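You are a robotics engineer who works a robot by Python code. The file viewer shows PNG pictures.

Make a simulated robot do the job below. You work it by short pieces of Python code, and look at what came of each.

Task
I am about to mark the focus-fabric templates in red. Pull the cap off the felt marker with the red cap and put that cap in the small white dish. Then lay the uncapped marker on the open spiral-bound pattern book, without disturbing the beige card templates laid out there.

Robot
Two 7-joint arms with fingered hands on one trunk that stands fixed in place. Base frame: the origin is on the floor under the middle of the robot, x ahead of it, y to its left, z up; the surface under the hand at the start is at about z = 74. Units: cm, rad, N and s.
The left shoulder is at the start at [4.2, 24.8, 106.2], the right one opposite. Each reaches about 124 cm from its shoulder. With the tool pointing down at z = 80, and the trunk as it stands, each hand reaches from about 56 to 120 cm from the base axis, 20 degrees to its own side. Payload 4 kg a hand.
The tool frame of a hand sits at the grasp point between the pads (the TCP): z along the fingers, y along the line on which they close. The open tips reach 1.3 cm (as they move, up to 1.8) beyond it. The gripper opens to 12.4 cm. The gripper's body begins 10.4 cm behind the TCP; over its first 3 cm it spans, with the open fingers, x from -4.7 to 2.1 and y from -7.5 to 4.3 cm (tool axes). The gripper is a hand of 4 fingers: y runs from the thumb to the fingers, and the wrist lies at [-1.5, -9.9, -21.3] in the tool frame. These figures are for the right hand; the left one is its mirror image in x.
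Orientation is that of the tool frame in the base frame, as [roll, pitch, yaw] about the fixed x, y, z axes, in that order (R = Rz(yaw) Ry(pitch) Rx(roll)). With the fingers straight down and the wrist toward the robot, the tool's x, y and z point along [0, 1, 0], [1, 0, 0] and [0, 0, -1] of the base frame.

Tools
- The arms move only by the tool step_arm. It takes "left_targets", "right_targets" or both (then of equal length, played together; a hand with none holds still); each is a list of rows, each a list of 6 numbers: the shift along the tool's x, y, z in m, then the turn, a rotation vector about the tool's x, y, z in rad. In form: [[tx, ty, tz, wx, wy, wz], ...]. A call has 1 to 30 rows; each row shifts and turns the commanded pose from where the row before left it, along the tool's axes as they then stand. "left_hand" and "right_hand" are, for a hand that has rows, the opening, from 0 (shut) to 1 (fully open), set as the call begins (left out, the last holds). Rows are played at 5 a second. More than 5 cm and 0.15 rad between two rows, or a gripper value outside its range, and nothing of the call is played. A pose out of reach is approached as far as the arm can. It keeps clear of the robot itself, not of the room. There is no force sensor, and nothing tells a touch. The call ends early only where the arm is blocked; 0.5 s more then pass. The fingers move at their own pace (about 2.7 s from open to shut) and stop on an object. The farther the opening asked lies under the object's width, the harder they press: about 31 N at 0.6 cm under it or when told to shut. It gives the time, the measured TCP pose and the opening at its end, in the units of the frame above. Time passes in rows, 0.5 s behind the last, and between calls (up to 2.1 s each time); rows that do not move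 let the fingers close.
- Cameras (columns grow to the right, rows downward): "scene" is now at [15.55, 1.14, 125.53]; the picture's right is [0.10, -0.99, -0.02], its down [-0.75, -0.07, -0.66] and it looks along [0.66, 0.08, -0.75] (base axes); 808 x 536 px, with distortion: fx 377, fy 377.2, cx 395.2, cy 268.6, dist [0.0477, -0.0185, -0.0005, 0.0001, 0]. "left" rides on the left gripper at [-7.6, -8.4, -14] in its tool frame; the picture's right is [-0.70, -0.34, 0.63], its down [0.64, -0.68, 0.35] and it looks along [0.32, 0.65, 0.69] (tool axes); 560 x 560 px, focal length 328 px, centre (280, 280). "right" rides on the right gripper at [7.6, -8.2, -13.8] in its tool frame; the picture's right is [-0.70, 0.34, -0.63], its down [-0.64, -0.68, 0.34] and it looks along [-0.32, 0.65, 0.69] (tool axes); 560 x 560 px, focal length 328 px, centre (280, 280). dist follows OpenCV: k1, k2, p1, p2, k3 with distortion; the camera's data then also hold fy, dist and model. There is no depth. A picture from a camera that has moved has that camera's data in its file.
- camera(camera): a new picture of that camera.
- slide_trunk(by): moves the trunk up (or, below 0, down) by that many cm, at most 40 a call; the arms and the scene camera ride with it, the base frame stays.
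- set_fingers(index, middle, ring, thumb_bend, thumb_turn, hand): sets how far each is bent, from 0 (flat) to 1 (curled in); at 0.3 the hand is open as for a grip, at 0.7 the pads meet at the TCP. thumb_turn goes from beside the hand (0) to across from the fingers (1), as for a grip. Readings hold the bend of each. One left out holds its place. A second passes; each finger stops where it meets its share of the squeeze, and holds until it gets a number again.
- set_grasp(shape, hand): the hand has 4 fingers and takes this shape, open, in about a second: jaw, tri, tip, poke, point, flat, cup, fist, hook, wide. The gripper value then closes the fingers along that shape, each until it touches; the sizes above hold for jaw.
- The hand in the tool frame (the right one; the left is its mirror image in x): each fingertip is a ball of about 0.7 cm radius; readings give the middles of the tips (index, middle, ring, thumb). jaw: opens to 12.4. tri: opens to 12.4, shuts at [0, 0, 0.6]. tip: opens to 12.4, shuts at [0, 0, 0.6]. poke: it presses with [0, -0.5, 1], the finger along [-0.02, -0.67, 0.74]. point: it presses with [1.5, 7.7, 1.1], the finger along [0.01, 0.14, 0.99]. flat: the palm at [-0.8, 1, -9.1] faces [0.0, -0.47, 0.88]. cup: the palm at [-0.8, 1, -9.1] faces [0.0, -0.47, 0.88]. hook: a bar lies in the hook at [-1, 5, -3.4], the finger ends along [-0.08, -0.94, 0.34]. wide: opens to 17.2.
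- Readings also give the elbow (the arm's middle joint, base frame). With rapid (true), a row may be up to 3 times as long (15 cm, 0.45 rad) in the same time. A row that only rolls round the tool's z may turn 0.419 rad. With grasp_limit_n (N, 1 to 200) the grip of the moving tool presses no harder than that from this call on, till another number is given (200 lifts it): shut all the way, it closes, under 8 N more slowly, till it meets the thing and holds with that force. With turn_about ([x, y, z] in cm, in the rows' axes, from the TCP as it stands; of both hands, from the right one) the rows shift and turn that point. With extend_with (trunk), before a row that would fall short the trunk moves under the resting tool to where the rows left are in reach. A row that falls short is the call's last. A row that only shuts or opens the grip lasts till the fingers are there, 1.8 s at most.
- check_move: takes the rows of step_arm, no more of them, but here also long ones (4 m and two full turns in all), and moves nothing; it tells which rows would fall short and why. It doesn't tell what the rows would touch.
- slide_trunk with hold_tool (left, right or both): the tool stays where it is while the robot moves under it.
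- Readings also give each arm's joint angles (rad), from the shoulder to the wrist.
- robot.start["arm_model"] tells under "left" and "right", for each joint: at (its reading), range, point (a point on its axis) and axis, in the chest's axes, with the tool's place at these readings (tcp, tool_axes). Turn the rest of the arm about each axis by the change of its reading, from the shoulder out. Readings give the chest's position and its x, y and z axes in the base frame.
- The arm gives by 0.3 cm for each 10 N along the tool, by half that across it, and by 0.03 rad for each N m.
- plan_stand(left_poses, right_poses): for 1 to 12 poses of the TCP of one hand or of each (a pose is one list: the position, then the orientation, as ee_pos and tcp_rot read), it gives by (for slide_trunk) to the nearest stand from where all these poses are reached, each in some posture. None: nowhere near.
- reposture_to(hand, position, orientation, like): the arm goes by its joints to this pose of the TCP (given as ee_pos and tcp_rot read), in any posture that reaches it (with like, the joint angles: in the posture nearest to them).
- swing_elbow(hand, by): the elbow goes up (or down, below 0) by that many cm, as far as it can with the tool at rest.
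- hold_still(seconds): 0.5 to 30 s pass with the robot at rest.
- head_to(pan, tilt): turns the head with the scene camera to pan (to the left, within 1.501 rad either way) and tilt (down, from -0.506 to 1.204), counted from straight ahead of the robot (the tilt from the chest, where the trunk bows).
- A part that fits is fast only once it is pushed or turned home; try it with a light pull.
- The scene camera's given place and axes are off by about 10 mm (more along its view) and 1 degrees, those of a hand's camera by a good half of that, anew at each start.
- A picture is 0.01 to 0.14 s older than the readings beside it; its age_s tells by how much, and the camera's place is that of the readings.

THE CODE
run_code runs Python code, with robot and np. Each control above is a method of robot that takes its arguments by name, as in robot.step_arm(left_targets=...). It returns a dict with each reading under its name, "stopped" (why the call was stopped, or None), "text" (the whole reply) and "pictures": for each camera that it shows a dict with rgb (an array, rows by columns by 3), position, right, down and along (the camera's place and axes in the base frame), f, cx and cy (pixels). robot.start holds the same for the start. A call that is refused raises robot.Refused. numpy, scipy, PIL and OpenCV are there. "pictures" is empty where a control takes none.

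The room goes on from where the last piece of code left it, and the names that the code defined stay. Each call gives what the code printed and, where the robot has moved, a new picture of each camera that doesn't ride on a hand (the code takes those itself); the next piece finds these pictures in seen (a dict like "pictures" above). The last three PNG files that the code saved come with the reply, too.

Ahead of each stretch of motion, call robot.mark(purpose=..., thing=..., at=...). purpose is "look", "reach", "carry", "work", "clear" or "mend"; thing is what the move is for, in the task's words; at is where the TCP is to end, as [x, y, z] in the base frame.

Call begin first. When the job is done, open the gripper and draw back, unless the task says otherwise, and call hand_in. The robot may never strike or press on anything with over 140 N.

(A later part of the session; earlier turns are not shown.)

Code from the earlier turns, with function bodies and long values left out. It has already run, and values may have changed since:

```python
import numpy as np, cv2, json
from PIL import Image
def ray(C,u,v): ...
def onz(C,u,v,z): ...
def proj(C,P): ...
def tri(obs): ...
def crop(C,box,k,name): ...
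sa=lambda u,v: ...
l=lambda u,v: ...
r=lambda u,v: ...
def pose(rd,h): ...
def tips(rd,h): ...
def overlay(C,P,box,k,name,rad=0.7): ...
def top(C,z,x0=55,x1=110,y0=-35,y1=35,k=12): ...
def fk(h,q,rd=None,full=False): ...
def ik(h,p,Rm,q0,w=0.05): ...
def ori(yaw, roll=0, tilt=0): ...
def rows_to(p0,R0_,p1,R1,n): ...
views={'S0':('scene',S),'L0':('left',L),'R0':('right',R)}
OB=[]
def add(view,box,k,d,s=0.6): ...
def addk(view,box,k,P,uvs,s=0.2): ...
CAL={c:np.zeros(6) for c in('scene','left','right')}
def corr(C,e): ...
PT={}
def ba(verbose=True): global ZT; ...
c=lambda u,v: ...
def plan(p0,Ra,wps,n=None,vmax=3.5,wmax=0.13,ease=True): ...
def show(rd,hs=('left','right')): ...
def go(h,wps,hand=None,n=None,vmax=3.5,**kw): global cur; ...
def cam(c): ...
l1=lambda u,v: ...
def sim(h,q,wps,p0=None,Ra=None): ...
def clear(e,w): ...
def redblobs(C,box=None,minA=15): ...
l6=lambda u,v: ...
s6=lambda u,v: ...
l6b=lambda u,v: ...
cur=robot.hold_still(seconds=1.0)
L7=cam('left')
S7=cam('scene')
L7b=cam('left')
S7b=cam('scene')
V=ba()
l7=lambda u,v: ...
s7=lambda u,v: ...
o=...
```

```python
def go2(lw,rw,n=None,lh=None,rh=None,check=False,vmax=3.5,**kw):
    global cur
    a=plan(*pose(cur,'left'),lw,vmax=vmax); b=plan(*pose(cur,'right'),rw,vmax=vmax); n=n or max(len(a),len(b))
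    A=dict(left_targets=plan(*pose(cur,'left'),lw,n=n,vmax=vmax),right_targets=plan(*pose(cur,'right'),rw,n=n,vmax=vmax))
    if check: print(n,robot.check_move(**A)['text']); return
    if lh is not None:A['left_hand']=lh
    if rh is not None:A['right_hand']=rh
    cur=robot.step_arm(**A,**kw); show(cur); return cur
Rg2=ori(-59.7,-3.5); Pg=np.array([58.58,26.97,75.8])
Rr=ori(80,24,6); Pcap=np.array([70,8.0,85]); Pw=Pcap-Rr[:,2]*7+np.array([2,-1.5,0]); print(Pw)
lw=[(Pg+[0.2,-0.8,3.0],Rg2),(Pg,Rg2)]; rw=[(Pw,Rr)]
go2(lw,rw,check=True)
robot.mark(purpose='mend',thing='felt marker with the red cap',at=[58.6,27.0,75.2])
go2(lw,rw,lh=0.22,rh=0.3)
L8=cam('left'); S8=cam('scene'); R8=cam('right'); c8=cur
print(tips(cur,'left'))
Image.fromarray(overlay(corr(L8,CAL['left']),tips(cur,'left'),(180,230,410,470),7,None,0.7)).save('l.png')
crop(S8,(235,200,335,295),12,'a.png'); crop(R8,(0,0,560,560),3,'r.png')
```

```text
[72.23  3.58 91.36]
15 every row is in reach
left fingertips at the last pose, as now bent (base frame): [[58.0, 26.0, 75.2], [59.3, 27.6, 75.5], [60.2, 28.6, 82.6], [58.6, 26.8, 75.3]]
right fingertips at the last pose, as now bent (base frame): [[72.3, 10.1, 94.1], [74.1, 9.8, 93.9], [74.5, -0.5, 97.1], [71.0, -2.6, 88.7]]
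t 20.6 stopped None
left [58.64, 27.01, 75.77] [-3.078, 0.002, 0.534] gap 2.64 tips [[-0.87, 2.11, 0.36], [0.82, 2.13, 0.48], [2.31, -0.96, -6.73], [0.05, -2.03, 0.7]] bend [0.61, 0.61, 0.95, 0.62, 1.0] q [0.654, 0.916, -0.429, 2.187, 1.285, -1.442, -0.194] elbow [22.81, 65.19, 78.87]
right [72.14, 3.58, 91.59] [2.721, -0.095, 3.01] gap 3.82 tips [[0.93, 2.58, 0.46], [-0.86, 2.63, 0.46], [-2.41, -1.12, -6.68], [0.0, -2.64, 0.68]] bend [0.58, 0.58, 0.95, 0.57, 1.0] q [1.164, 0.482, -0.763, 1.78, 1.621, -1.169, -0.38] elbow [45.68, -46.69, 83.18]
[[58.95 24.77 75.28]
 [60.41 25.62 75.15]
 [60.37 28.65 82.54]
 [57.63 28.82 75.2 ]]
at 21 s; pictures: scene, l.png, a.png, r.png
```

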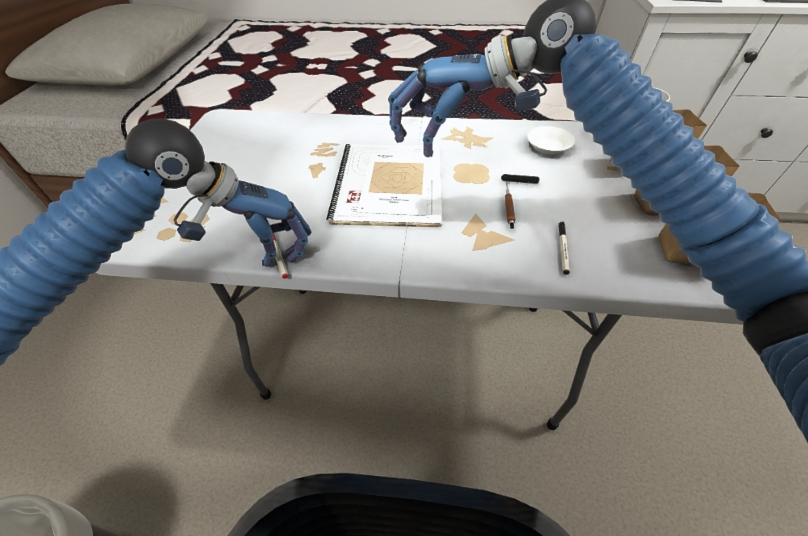

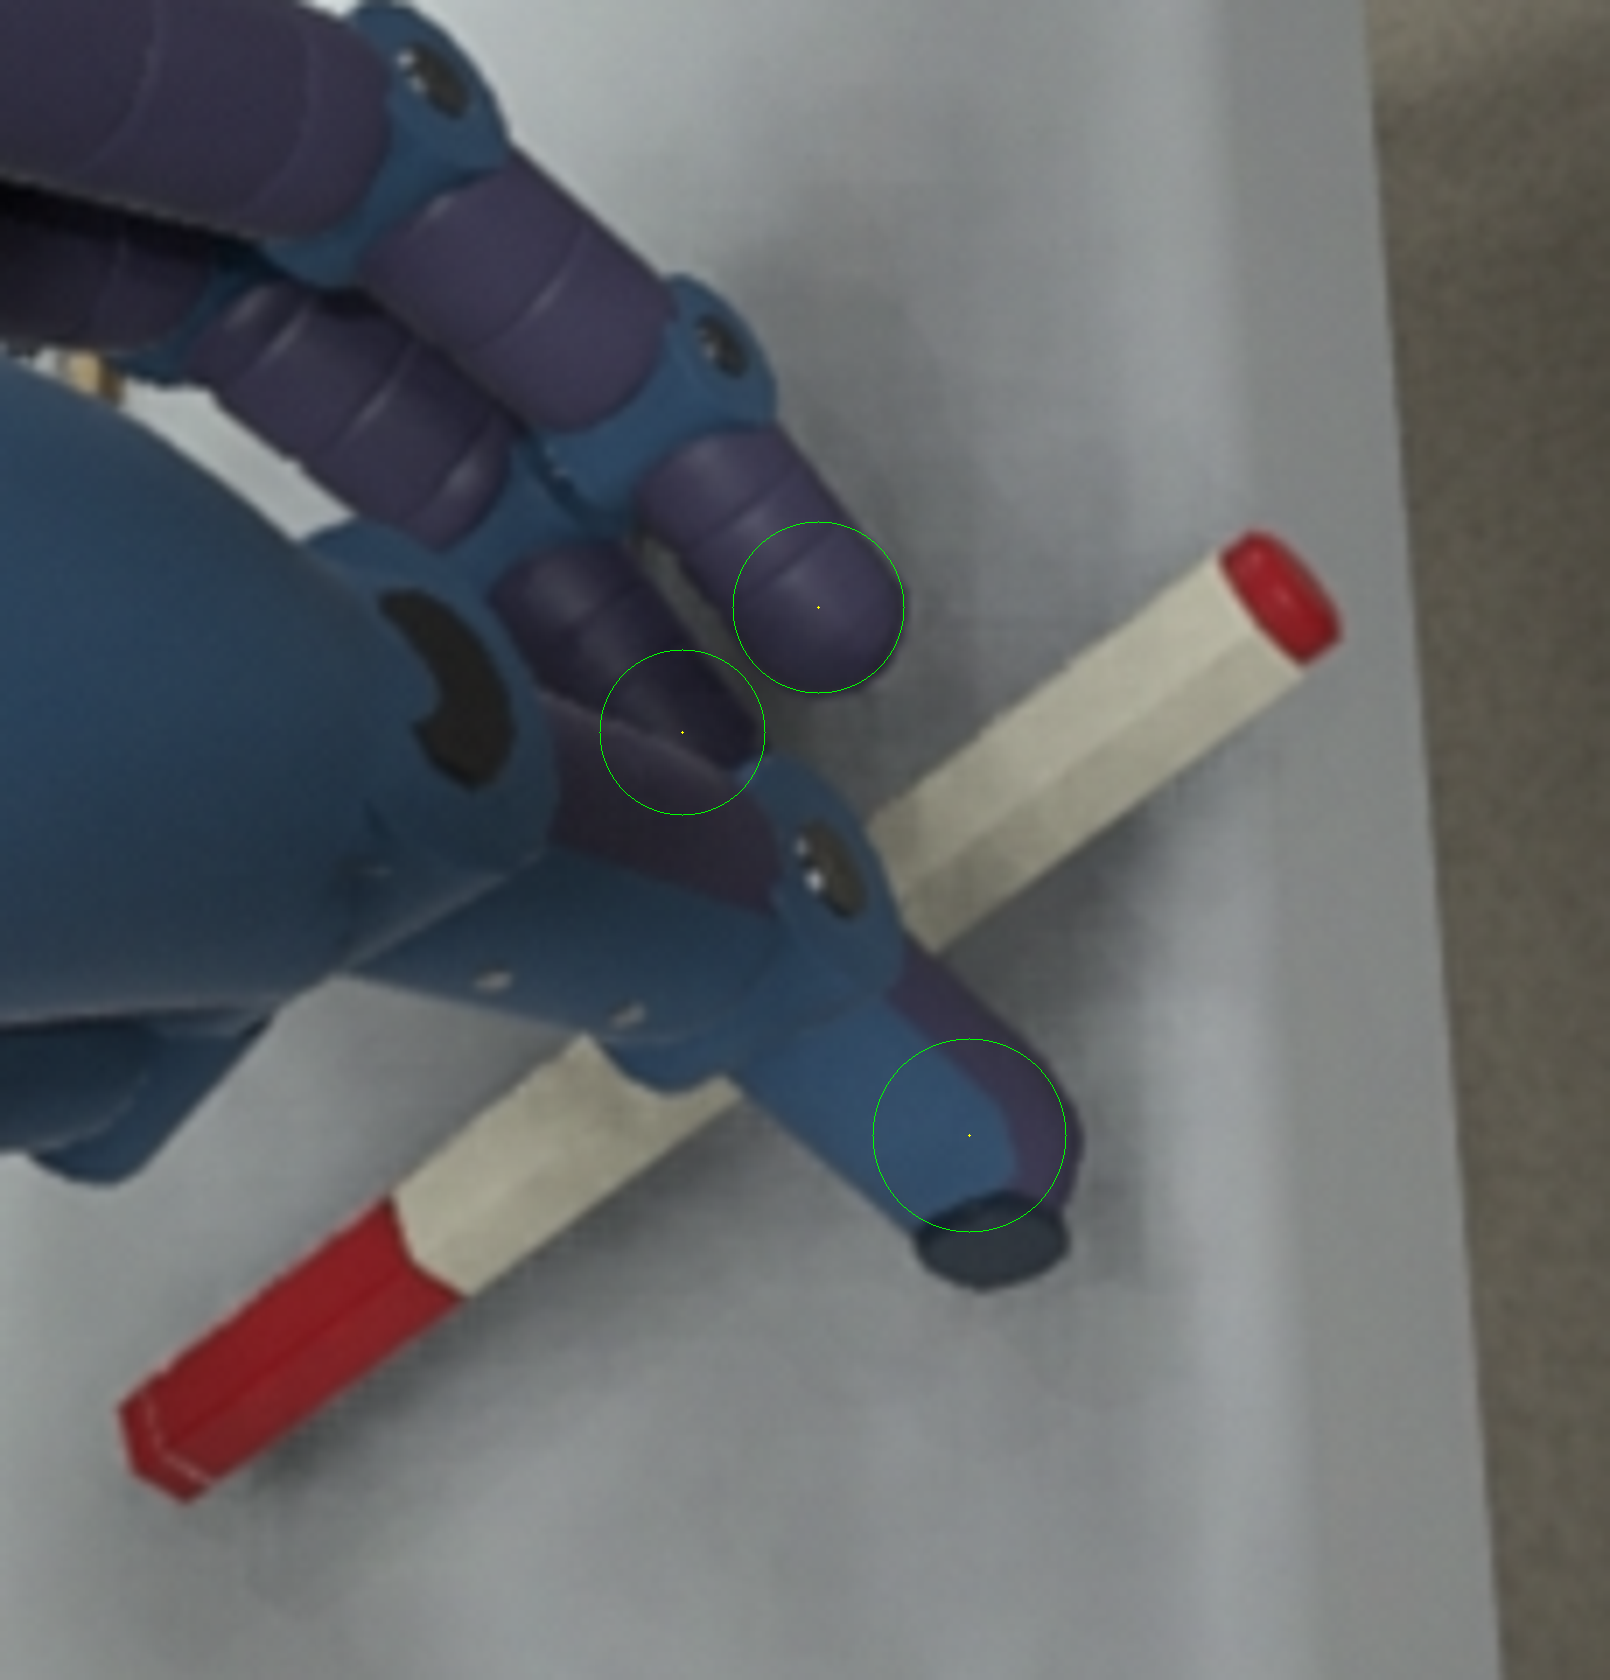

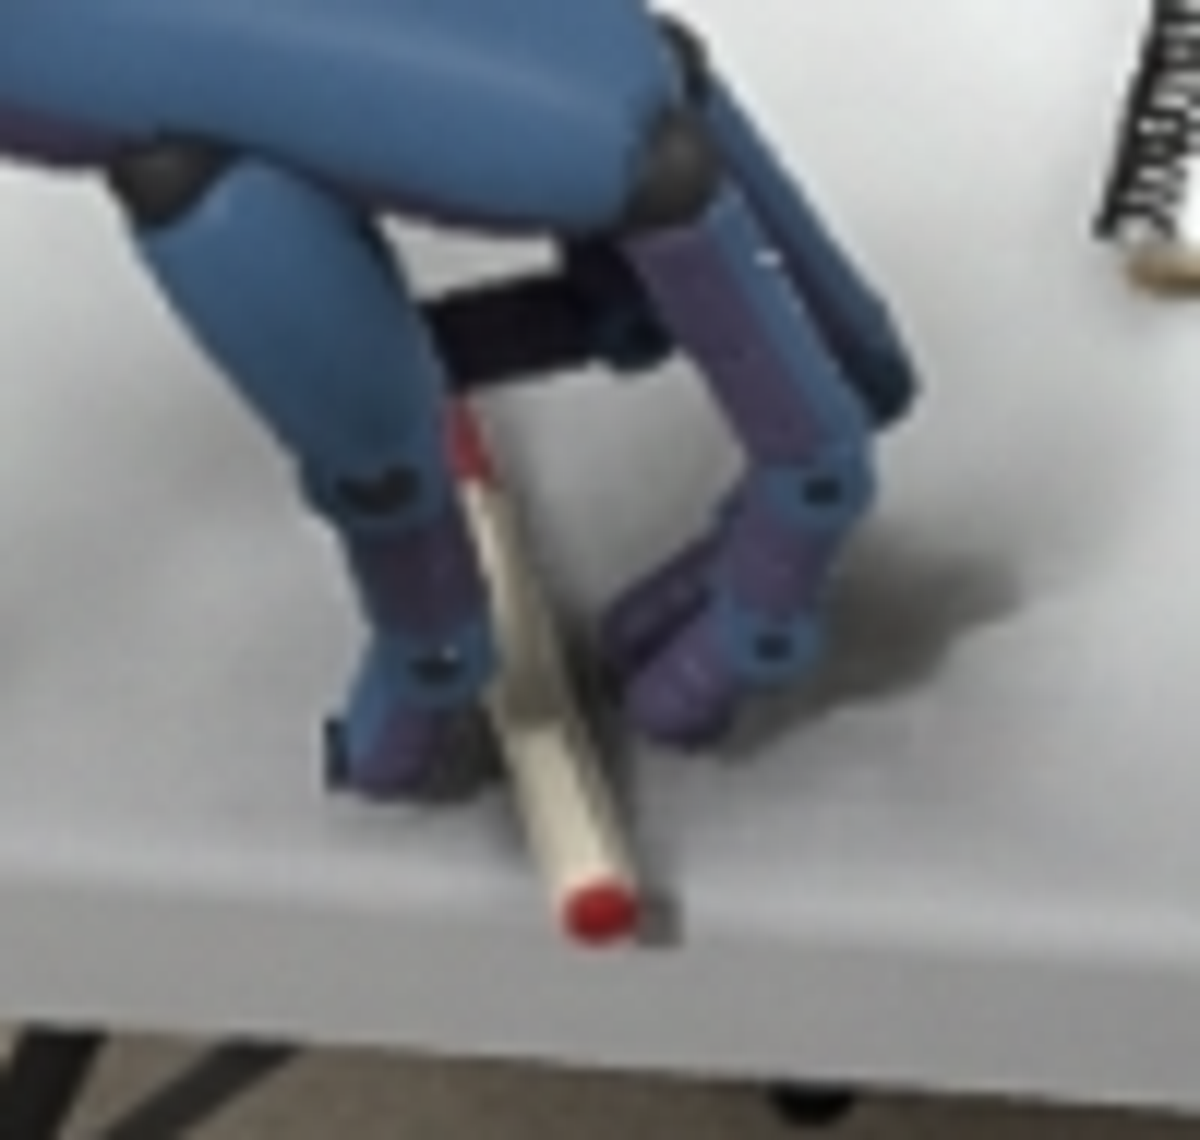

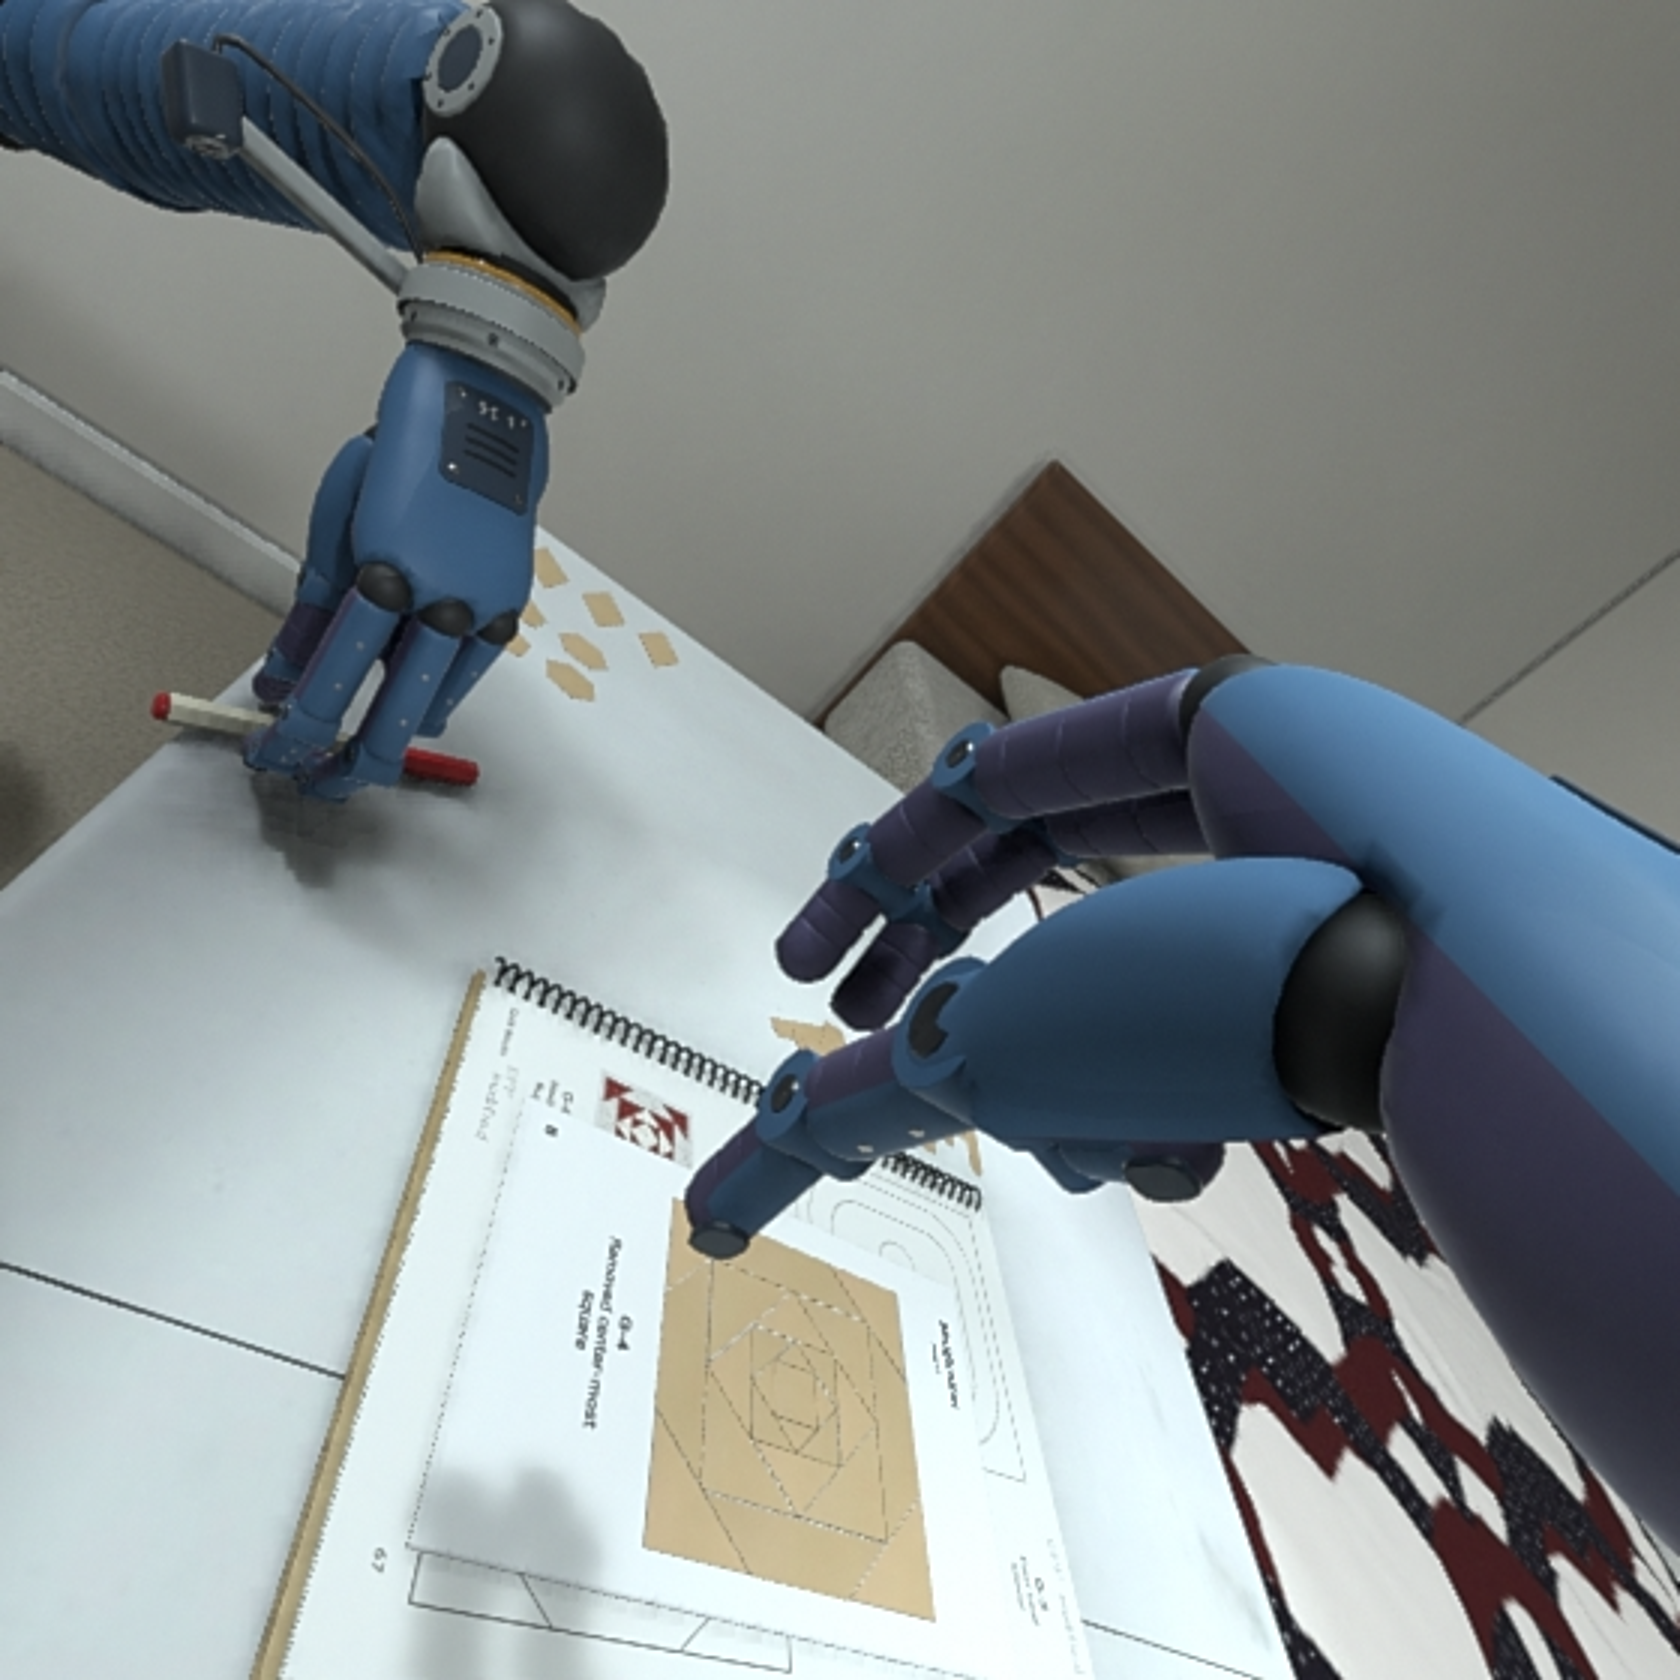

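```python
crop(R8,(40,190,180,290),11,'a.png'); crop(R8,(120,310,360,560),6,'r.png'); crop(L8,(0,0,560,560),3,'l.png')
```

```text
at 21 s; pictures: a.png, r.png, l.png
```

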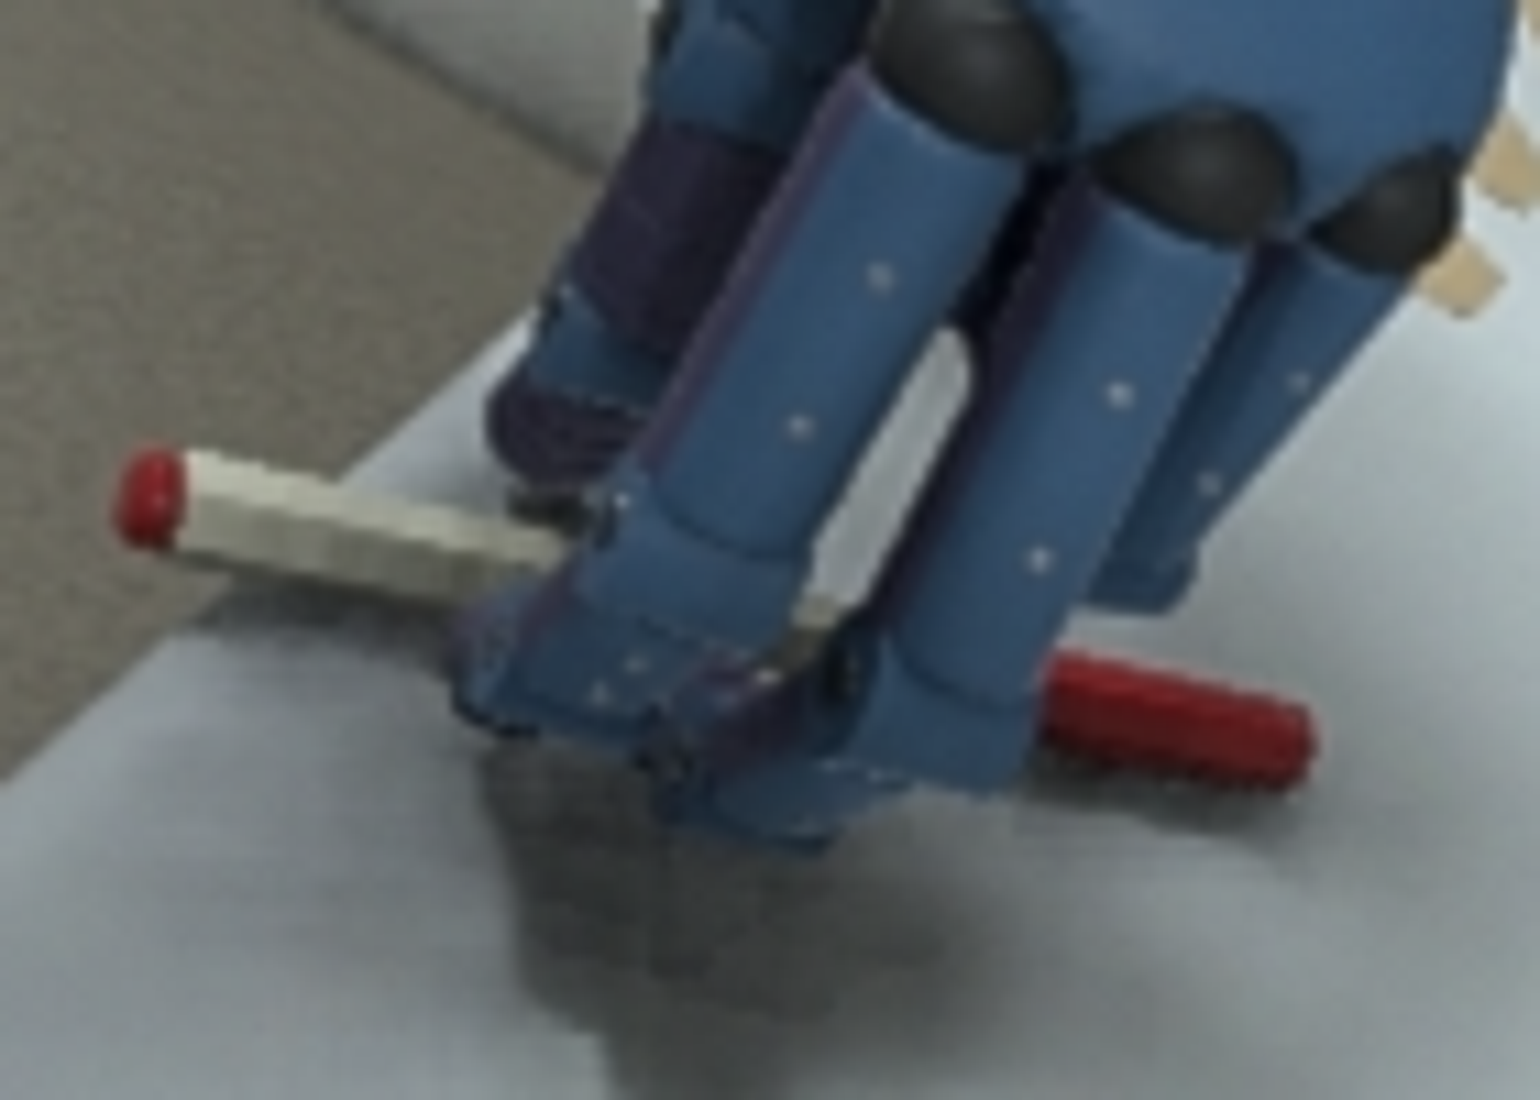

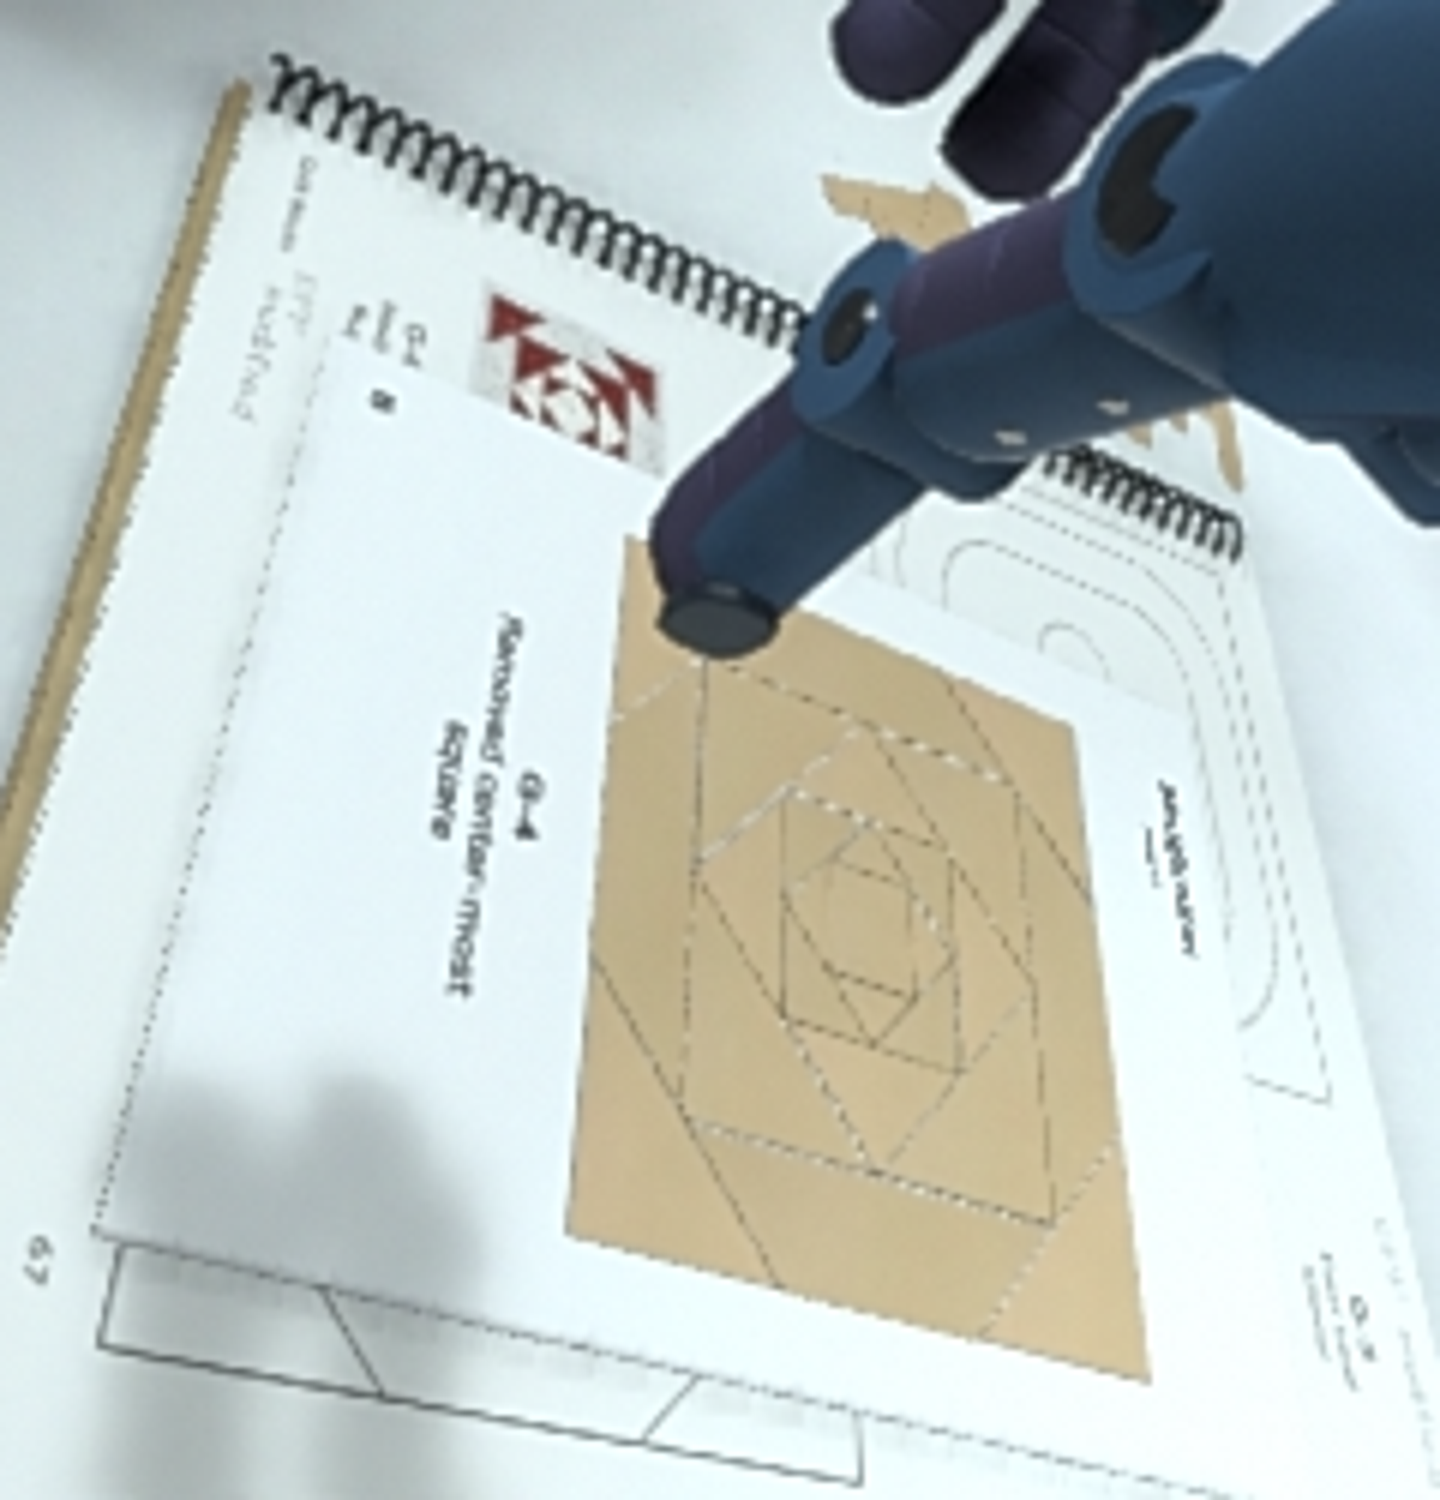

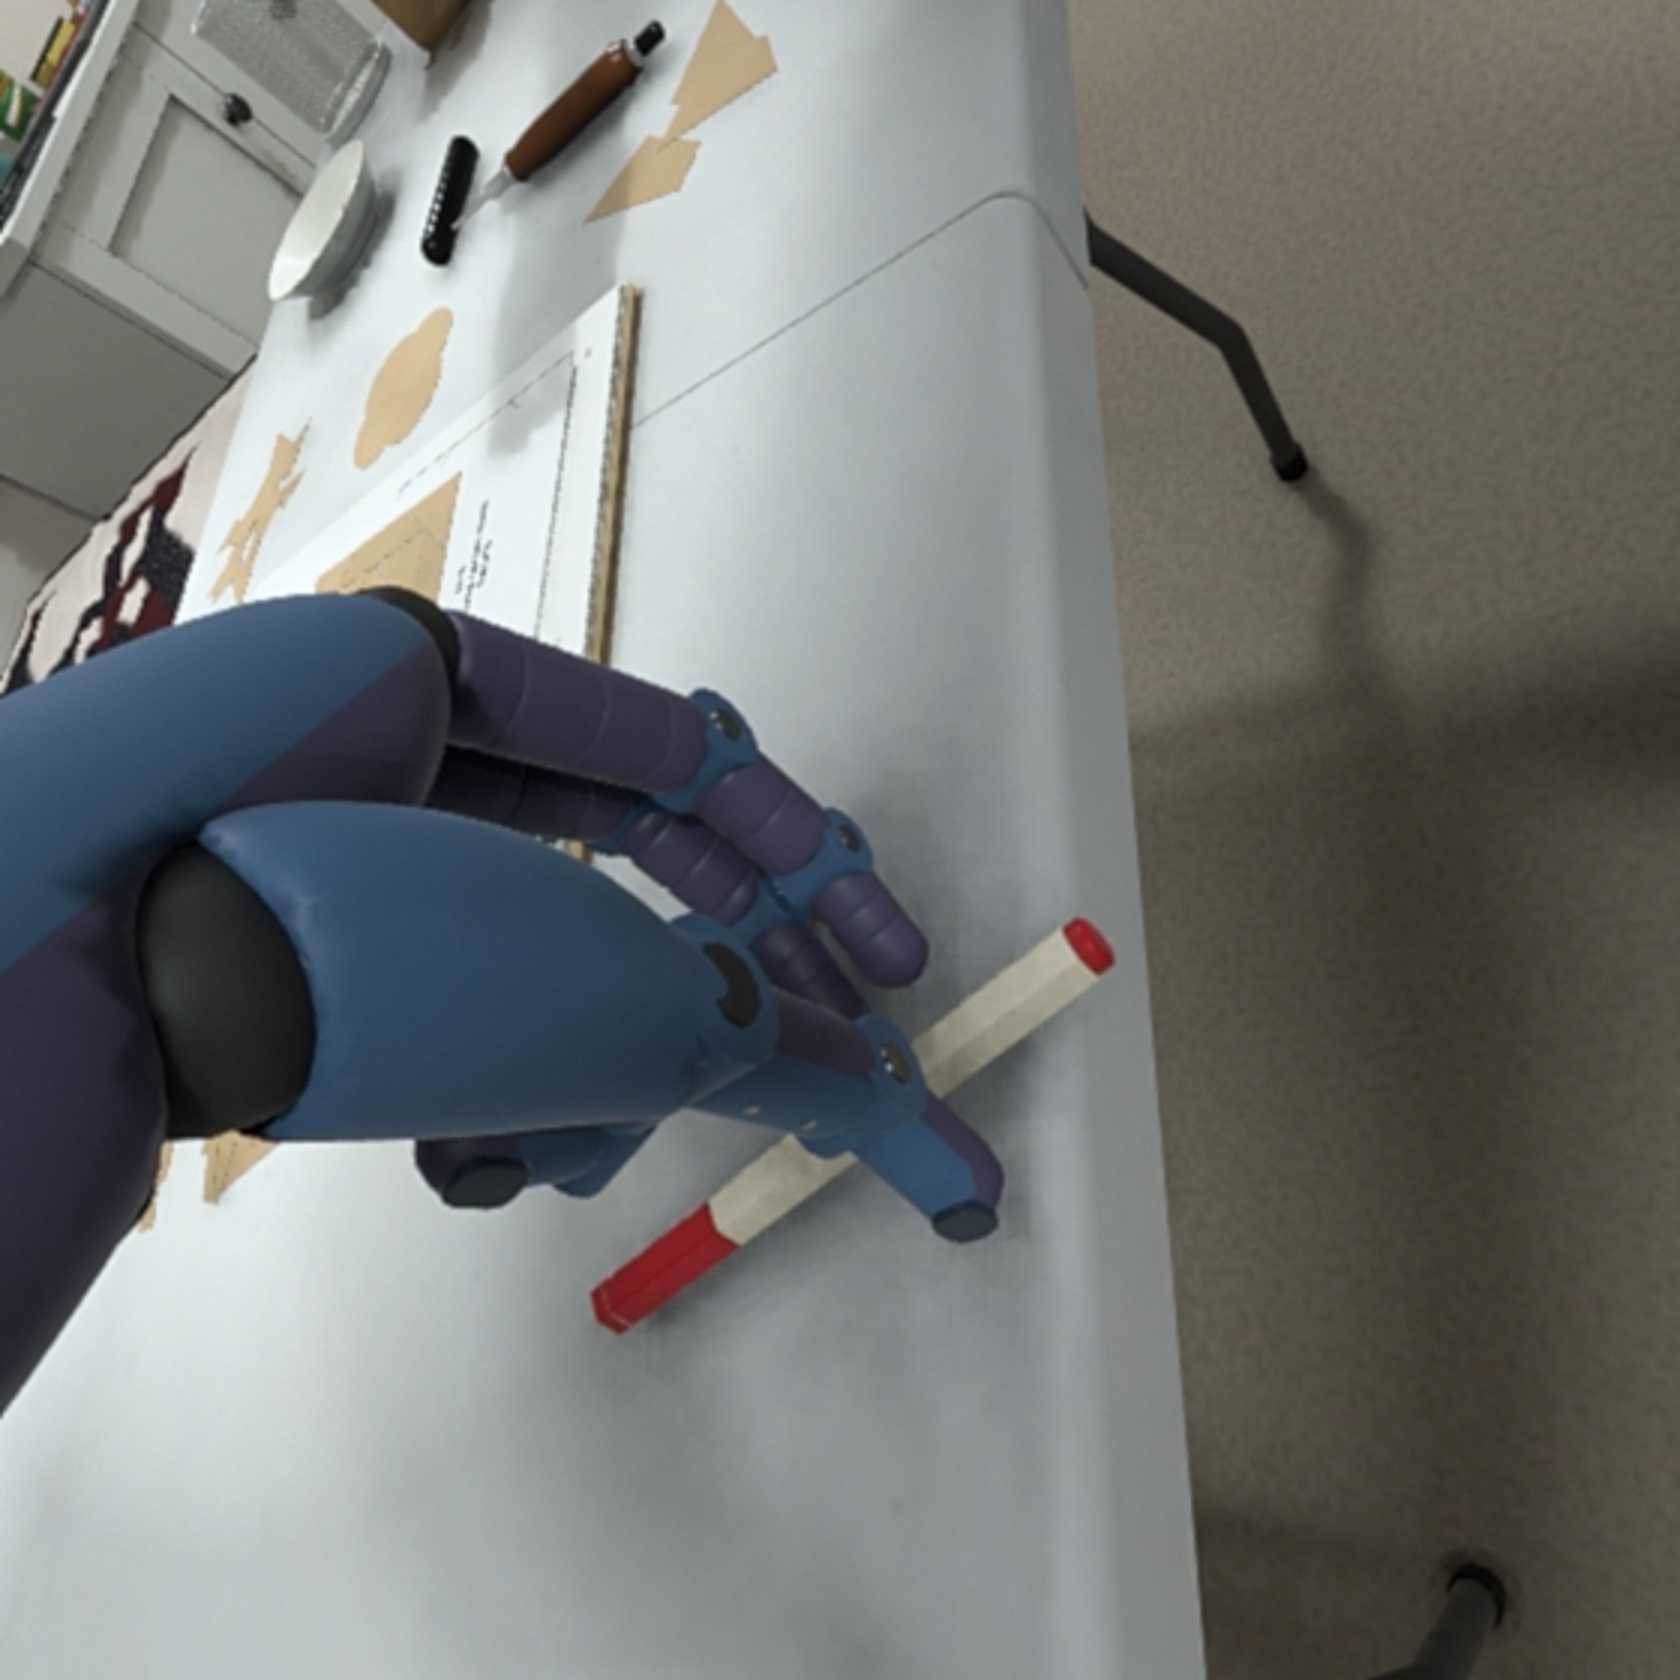

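```python
views.update(L8=('left',L8),R8=('right',R8),S8=('scene',S8))
add('R8',(120,310),6,{'b_nl':(627,535),'b_nr':(565,1233),'b_fr':(1152,1386),'b_fl':(1073,727),'b_i2':(686,1123),'b_i3':(1053,1224),'b_i4':(1014,785),'b_5':(383,402),'p_rednl':(492,292),'p_redfl':(656,371),'p_nr':(100,1344),'p_fl':(1219,573),'t_pileA':(822,174),'t_pileB':(831,212),'t_strip':(1240,492)},0.5)
add('R8',(40,190),11,{'z_end':(135,500),'z_cap':(1305,748)},0.7)
add('L8',(0,0),3,{'t_a':(584,223),'t_b':(681,190),'t_c':(701,141),'t_e':(777,68),'t_g':(671,102),'b_nr':(461,471)},0.8)
add('L8',(180,230),7,{'z_end':(1295,590),'z_cap':(158,1452)},0.8)
add('S8',(235,200),12,{'z_end':(600,912)},0.5)
addk('L8',(180,230),7,tips(c8,'left'),[(822,612),None,None,(990,1140)])
addk('R8',(120,310),6,tips(c8,'right'),[(895,42),(1005,137),None,(718,548)])
V=ba(); print(PT['z_end'],PT['z_cap'],np.linalg.norm(PT['z_end']-PT['z_cap']))
p,Rm=pose(c8,'left'); print(Rm.T@(PT['z_end']-p),Rm.T@(PT['z_cap']-p))
print('fingers',tips(c8,'left'))
```

```text
z table,templ,page [74.13 75.01 74.86] [0.1  0.09 0.1 ] rms 0.41769718102232445
scene [1.04 0.83 0.09] [-0.17 -0.54 -0.14] sd [0.26 0.18 0.15]
left [-0.12 -0.11  0.53] [-0.54  0.27 -0.05] sd [0.07 0.07 0.07]
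right [ 0.09 -0.37 -1.51] [ 0.01 -0.54 -0.15] sd [0.09 0.09 0.09]
big [('R0', 'b_i1', array([ 0.34, -2.19]))]
known [-0.24  0.25 -0.13 -0.01 -0.63  0.3  -1.44 -0.53 -0.39  0.01 -0.47  0.4
 -0.59 -0.13  0.6  -0.63 -0.67 -0.19 -0.34 -0.01 -1.04 -0.51 -1.25 -0.38
 -0.13  0.68 -0.11  0.73  0.44 -0.22 -0.04  0.15  0.27 -0.16 -0.2  -0.86
 -0.08  0.02 -0.05  0.17 -0.05 -0.28 -0.61 -0.21 -0.74  0.08 -0.21  0.28
  0.26  0.26]
[55.21 24.98 74.61] [66.3  31.55 74.97] 12.893692499059576
[-3.98  0.07  1.17] [8.91 0.04 0.78]
fingers [[58.95 24.77 75.28]
 [60.41 25.62 75.15]
 [60.37 28.65 82.54]
 [57.63 28.82 75.2 ]]
at 21 s; pictures: none, as the robot has not moved
```

```python
go('left',[([58.62,26.99,75.1],Rg2)],n=3)
print(tips(cur,'left'))
cur=robot.step_arm(left_targets=[[0]*6],left_hand=0.0,grasp_limit_n=8); show(cur,('left',))
L9=cam('left'); S9=cam('scene'); R9=cam('right'); c9=cur
print(tips(cur,'left'))
Image.fromarray(overlay(corr(L9,CAL['left']),tips(cur,'left'),(180,230,410,470),7,None,0.7)).save('l.png')
crop(S9,(235,200,335,295),12,'a.png'); crop(R9,(40,190,180,290),11,'r.png')
print(redblobs(L9,(180,280,400,470),100))
```

```text
t 21.7 stopped None
left [58.62, 26.94, 75.43] [-3.083, -0.004, 0.522] gap 2.64 tips [[-0.89, 2.0, 0.4], [0.82, 2.13, 0.48], [2.31, -0.96, -6.73], [0.05, -2.03, 0.7]] bend [0.62, 0.61, 0.95, 0.62, 1.0] q [0.644, 0.916, -0.429, 2.187, 1.281, -1.428, -0.208] elbow [22.81, 65.39, 78.62]
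[[58.83 24.79 74.91]
 [60.38 25.53 74.83]
 [60.32 28.57 82.21]
 [57.63 28.76 74.85]]
t 22.4 stopped None
left [58.64, 26.98, 75.45] [-3.085, -0.004, 0.522] gap 1.27 tips [[-0.78, 1.32, 0.54], [0.93, 1.29, 0.47], [2.31, -0.96, -6.73], [0.03, -1.47, 0.73]] bend [0.66, 0.66, 0.95, 0.65, 1.0] q [0.644, 0.918, -0.428, 2.187, 1.281, -1.426, -0.209] elbow [22.78, 65.3, 78.85]
[[58.61 25.48 74.83]
 [60.08 26.35 74.91]
 [60.33 28.62 82.23]
 [57.92 28.3  74.8 ]]
[(np.int32(162), array([359.41, 312.77])), (np.int32(862), array([215.91, 424.84]))]
at 22 s; pictures: scene, l.png, a.png, r.png
```

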